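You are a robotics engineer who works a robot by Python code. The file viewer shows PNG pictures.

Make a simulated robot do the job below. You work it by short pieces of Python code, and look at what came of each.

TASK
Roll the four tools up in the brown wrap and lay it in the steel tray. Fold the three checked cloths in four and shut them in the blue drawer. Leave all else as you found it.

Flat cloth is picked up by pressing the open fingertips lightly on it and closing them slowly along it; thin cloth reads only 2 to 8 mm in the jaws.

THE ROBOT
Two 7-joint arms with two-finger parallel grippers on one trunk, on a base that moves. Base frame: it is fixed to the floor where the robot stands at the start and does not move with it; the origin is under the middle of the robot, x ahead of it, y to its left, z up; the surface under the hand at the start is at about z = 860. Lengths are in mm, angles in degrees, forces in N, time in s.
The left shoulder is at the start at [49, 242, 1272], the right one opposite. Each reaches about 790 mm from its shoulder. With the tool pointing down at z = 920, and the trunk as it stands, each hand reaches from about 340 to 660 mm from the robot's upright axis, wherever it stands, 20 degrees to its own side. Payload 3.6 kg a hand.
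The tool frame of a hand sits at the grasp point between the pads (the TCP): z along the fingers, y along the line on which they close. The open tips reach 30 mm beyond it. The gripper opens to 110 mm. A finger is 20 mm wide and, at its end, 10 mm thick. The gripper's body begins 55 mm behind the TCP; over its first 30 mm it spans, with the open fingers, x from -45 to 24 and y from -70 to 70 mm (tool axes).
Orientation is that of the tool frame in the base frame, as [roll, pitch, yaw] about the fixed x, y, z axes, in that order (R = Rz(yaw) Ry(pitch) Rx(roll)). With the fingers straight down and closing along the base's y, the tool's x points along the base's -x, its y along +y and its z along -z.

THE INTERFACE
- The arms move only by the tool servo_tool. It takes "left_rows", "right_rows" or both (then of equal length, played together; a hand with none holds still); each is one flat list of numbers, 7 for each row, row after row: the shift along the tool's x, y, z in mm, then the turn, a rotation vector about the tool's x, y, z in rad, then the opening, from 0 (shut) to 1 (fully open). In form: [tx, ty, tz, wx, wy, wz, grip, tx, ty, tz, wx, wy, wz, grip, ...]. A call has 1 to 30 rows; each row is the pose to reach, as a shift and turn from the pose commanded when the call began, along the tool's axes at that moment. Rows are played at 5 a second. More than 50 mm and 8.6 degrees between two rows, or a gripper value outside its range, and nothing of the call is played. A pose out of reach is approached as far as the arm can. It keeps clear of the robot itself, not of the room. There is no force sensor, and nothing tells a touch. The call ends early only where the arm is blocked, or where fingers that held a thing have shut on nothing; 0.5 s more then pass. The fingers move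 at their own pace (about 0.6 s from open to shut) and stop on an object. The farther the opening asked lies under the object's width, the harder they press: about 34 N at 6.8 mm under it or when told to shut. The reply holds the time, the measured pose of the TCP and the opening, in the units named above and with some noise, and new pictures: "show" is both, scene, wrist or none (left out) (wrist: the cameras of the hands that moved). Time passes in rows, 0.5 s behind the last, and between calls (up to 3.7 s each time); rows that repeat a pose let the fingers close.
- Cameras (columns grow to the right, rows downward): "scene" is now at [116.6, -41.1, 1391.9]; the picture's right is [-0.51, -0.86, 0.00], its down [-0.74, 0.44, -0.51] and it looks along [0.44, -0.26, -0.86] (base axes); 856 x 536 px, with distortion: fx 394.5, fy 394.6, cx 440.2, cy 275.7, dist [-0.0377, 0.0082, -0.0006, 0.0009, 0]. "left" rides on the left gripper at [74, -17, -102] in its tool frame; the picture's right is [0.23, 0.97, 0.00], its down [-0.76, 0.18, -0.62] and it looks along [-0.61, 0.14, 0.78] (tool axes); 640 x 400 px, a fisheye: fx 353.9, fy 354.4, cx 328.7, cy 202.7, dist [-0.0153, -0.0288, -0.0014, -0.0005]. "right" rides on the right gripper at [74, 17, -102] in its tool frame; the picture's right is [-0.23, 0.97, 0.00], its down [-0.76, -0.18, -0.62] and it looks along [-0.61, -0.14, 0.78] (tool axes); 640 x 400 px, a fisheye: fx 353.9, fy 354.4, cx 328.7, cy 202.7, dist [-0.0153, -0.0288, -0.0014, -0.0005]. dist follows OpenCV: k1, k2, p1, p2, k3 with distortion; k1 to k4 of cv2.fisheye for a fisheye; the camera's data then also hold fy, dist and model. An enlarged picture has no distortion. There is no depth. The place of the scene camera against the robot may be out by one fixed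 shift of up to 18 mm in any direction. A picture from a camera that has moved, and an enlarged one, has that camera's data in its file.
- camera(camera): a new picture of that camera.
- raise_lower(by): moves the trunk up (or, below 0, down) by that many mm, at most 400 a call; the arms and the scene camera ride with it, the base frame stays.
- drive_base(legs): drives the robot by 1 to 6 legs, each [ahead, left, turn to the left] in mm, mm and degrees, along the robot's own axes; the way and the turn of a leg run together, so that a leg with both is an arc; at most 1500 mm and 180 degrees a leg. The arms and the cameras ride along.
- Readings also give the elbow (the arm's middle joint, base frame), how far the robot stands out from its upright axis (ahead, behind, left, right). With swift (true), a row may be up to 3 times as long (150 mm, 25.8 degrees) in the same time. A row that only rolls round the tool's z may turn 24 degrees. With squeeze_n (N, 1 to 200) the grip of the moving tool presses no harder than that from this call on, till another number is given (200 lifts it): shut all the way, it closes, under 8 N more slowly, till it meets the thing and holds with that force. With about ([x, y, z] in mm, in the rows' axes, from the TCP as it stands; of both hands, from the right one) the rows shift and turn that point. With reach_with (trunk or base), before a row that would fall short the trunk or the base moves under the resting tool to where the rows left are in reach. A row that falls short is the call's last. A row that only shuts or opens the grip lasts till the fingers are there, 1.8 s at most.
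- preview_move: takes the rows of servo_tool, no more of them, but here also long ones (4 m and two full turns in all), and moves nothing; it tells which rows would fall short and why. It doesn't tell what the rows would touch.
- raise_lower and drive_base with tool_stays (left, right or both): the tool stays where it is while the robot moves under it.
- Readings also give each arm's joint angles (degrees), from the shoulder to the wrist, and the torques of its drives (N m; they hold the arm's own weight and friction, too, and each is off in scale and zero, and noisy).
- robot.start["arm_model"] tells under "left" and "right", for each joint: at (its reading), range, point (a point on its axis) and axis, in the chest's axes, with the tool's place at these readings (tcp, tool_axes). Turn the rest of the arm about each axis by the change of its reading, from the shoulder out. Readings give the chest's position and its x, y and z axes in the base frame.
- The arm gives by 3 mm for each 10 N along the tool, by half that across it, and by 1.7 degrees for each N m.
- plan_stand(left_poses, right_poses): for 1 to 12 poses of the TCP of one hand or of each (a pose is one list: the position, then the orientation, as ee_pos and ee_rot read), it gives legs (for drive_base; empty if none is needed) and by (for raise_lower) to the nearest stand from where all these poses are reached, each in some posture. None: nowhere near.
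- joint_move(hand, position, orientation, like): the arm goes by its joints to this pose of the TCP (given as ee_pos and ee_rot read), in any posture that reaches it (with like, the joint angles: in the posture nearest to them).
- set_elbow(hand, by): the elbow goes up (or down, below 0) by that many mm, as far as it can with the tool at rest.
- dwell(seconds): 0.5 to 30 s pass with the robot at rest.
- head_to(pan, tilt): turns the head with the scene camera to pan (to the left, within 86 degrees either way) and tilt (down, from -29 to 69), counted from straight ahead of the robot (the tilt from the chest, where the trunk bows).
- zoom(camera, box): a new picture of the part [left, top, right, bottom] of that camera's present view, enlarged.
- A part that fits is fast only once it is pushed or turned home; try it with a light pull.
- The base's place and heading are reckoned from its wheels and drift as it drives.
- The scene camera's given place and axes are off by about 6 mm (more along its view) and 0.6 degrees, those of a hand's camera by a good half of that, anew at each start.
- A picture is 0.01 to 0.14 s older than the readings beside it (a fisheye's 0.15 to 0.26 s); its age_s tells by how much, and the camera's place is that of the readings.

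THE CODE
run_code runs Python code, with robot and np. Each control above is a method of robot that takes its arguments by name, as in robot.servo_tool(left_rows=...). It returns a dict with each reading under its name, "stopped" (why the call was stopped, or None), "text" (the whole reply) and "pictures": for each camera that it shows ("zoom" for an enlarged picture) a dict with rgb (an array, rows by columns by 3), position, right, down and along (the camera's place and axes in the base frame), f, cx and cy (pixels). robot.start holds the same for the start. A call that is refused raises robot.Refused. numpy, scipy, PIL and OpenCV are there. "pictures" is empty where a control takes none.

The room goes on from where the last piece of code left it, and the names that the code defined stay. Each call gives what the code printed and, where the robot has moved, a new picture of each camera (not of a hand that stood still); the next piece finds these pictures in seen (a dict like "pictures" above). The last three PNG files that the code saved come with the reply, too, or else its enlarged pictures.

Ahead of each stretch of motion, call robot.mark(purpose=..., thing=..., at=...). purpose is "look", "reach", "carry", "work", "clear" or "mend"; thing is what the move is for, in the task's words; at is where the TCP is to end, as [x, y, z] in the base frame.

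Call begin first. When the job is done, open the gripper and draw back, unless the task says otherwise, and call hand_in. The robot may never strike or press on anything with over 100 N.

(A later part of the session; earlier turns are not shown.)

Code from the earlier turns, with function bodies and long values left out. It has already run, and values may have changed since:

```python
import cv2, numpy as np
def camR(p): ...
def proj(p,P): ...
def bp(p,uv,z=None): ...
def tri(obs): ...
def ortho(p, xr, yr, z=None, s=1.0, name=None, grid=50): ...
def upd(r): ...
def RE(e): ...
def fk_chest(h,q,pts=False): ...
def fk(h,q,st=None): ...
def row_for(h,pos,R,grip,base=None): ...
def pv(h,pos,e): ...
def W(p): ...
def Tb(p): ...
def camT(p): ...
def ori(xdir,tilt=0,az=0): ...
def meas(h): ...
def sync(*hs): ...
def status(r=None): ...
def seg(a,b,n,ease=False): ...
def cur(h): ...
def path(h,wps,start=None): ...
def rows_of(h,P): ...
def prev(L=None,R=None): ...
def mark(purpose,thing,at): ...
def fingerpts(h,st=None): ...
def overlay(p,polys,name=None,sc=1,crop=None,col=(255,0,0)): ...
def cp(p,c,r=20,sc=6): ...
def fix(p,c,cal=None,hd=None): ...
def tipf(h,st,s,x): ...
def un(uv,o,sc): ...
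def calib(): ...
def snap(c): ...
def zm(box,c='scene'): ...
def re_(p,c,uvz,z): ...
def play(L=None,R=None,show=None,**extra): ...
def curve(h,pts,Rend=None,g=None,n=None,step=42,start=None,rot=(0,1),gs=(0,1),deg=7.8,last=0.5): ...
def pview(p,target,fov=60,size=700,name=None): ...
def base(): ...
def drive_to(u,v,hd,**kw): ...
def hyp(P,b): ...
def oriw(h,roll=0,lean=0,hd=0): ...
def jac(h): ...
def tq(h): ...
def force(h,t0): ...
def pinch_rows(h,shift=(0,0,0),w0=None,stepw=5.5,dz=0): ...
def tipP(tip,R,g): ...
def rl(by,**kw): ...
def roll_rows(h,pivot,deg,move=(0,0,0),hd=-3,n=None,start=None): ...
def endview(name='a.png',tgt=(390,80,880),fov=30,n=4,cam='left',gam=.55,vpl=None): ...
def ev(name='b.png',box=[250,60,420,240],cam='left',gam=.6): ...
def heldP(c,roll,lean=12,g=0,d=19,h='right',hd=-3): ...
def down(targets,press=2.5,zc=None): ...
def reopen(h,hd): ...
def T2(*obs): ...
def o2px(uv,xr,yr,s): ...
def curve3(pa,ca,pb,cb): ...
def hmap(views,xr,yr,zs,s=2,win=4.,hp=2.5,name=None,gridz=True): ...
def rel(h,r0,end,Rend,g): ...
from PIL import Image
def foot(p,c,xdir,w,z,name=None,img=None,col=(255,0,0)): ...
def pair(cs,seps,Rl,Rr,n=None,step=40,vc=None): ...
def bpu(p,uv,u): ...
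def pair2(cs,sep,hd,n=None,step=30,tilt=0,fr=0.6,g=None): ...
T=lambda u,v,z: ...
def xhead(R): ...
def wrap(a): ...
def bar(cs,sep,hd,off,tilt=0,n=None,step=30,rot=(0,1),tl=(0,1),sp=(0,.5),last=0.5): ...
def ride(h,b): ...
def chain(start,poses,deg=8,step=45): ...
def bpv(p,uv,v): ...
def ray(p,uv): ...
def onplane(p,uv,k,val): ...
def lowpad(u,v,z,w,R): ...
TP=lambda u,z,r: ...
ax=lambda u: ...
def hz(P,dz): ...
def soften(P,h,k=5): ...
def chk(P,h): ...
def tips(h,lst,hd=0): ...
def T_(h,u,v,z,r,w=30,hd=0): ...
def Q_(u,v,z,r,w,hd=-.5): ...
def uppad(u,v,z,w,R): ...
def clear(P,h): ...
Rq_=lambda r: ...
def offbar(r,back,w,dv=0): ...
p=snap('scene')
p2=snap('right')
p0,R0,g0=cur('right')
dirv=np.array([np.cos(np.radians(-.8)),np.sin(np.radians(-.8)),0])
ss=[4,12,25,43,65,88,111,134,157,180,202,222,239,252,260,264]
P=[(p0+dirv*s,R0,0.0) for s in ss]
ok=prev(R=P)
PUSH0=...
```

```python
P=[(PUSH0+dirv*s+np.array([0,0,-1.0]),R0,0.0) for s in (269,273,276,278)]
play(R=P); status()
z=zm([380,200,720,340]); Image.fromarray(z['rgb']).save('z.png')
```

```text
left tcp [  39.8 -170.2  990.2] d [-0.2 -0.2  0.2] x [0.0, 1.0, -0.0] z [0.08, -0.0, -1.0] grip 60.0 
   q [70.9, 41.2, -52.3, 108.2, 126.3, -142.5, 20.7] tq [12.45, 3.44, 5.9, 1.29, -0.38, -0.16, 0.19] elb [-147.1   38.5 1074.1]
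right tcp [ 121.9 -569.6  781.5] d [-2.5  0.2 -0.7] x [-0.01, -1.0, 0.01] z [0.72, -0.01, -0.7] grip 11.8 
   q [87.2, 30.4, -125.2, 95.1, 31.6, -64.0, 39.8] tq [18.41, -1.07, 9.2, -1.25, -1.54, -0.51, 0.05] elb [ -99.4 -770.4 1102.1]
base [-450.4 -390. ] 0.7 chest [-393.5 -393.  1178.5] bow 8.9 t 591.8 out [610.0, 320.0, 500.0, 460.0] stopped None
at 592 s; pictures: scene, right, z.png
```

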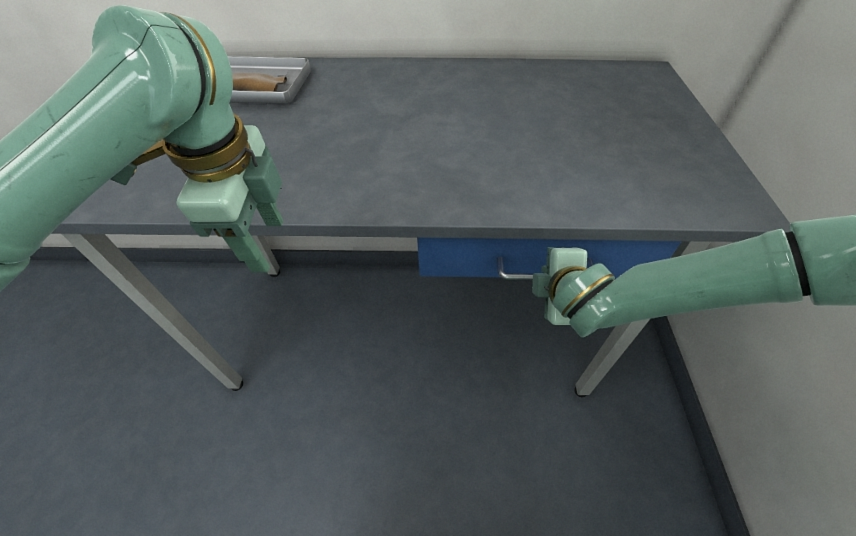

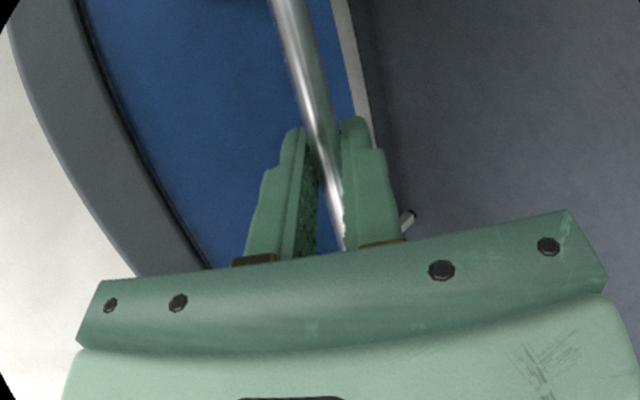

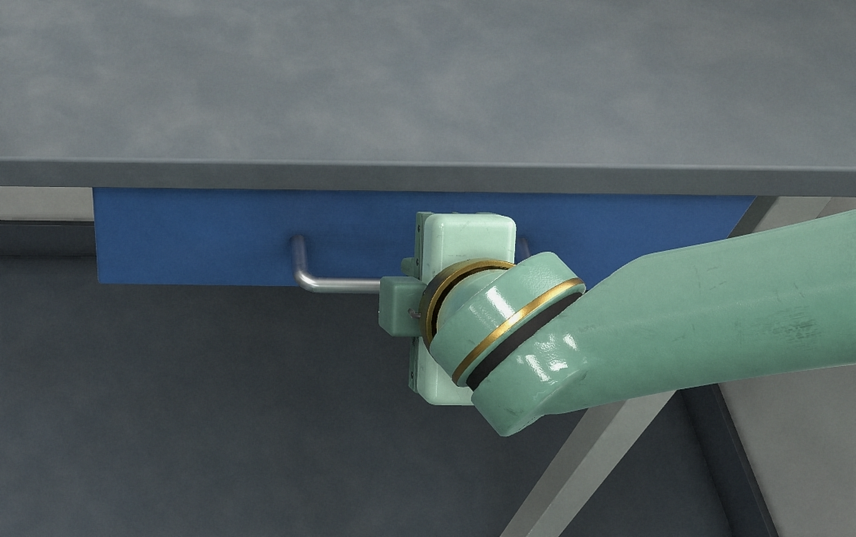

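```python
z=zm([485,245,565,295]); Image.fromarray(z['rgb']).save('z.png')
g=z['rgb'].astype(float).mean(2)
for c in (330,380,430):
    col=g[:,c-8:c+8].mean(1)
    print(c,[int(x) for x in col[290:400:4]])
print(meas('right')[0])
```

```text
330 [70, 69, 68, 65, 62, 71, 92, 134, 164, 183, 178, 160, 146, 143, 128, 116, 122, 114, 79, 75, 70, 59, 45, 47, 47, 47, 47, 49]
380 [70, 69, 69, 70, 64, 73, 90, 131, 160, 179, 174, 154, 138, 131, 123, 114, 123, 116, 94, 76, 69, 66, 48, 46, 47, 48, 47, 47]
430 [72, 72, 72, 74, 64, 72, 86, 125, 152, 175, 172, 152, 132, 117, 108, 100, 105, 108, 103, 80, 73, 67, 44, 45, 45, 45, 46, 46]
[ 121.9 -569.6  781.5]
at 592 s; pictures: z.png
```

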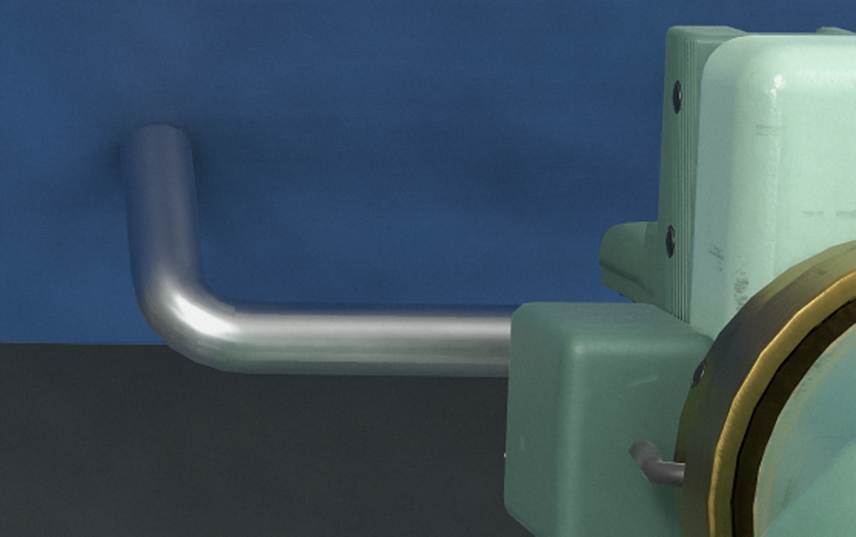

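```python
for c,r in ((330,339),(430,340)):
    print(bp(z,(c,r),773.5))
pc,Rc,_=cur('right')
zt=Rc.apply([0,0,1])
a=pc-dirv*2.0
Pc=[(a,Rc,38/110)]
Pc+=curve('right',[a-zt*45,np.array([20,-600,885.])],Rc,g=60,start=Pc[-1],gs=(.45,1),step=36)
chk(Pc,'right');prev(R=Pc)
for q in Pc: print(q[0].round(1),round(q[2]*110))
```

```text
[ 133.8 -516.1  773.5]
[ 133.5 -532.4  773.5]
right max step 34.5 0.0
preview(6 rows): every row is in reach
[ 122.4 -569.7  782.2] 38
[ 100.5 -570.   803.4] 38
[  76.5 -576.   827.4] 38
[  53.3 -585.5  851.1] 47
[  33.8 -594.   870.9] 54
[  20. -600.  885.] 60
at 592 s; pictures: scene
```

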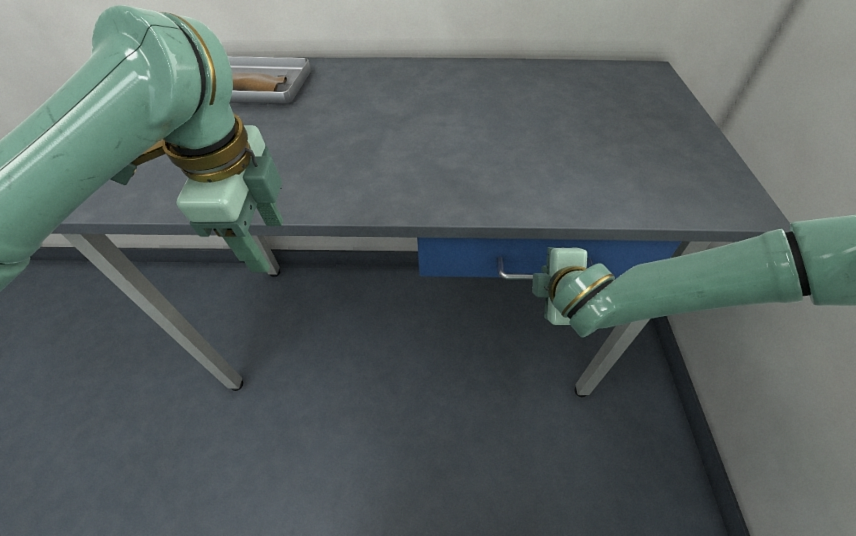

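```python
mark('clear','blue drawer',(20,-600,885))
Pc=[(pc.copy(),Rc,36/110),(pc-dirv*2-zt*10,Rc,36/110)]
Pc+=curve('right',[pc-dirv*2-zt*48,np.array([20,-600,885.])],Rc,g=70,start=Pc[-1],gs=(.4,1),step=36)
chk(Pc,'right')
play(R=Pc); status()
z=zm([380,200,720,340]); Image.fromarray(z['rgb']).save('z.png')
z2=zm([210,35,330,115]); Image.fromarray(z2['rgb']).save('z2.png')
z3=zm([485,245,565,295]); Image.fromarray(z3['rgb']).save('z3.png')
```

```text
right max step 32.5 0.0
left tcp [  40.7 -169.8  989.6] d [ 0.7  0.2 -0.4] x [0.0, 1.0, -0.0] z [0.08, -0.0, -1.0] grip 60.0 
   q [71.1, 41.3, -52.3, 108.3, 126.5, -142.5, 20.8] tq [12.82, 3.85, 5.82, 1.77, -0.3, -0.25, 0.21] elb [-146.7   39.5 1074. ]
right tcp [  20.7 -599.2  884.9] d [ 0.7  0.8 -0.1] x [-0.01, -1.0, -0.0] z [0.72, -0.01, -0.7] grip 69.8 
   q [95.7, 49.7, -122.4, 131.1, 40.2, -86.2, 42.1] tq [11.7, 0.55, 6.02, 0.86, -0.58, -0.5, 0.11] elb [-150.9 -855.3 1147. ]
base [-450.3 -390.1] 0.7 chest [-392.2 -392.5 1177.6] bow 9.0 t 593.9 out [540.0, 320.0, 500.0, 540.0] stopped None
at 594 s; pictures: scene, right, z.png, z2.png, z3.png
```

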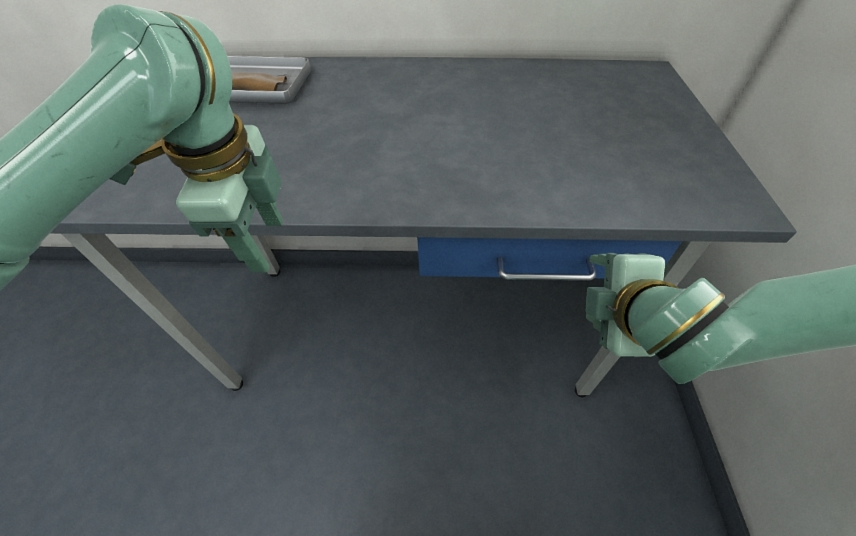

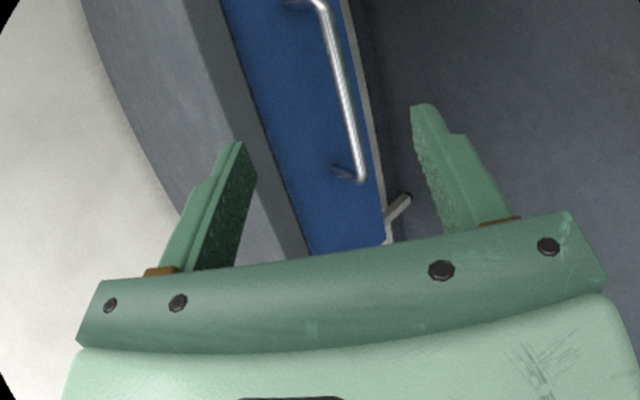

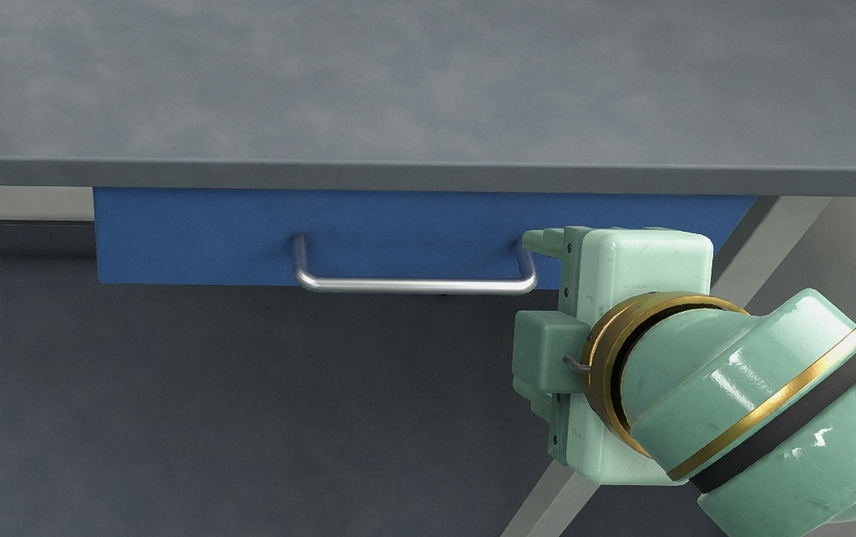

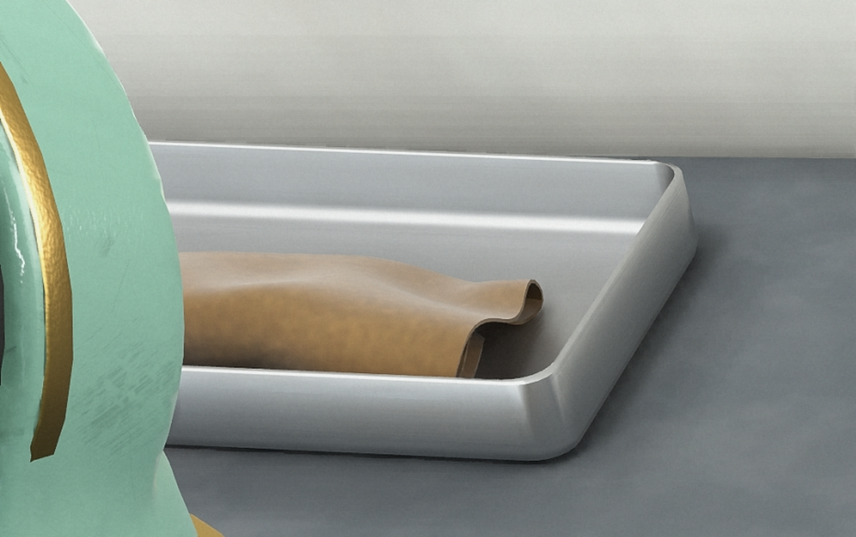

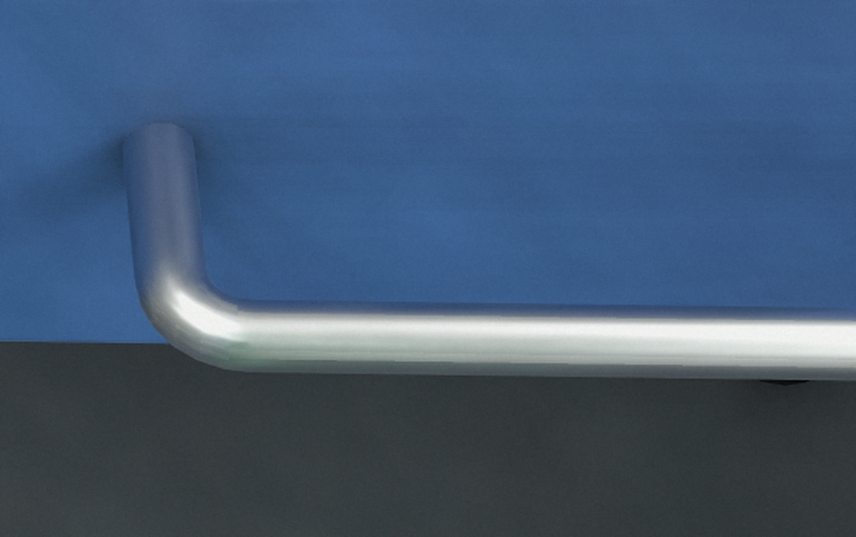

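```python
print(bp(z3,(330,337),773.5),bp(z3,(430,338),773.5))
pl=snap('left'); Image.fromarray(pl['rgb']).save('l.png')
```

```text
[ 134.1 -515.3  773.5] [ 133.9 -531.5  773.5]
at 594 s; pictures: l.png
```

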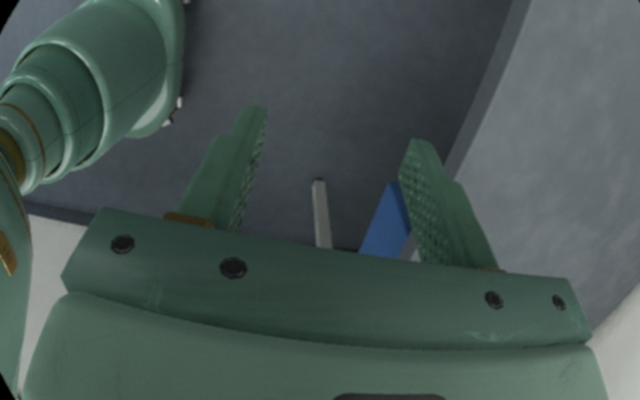

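Request:
hand_in()

```text
Handed in.
```

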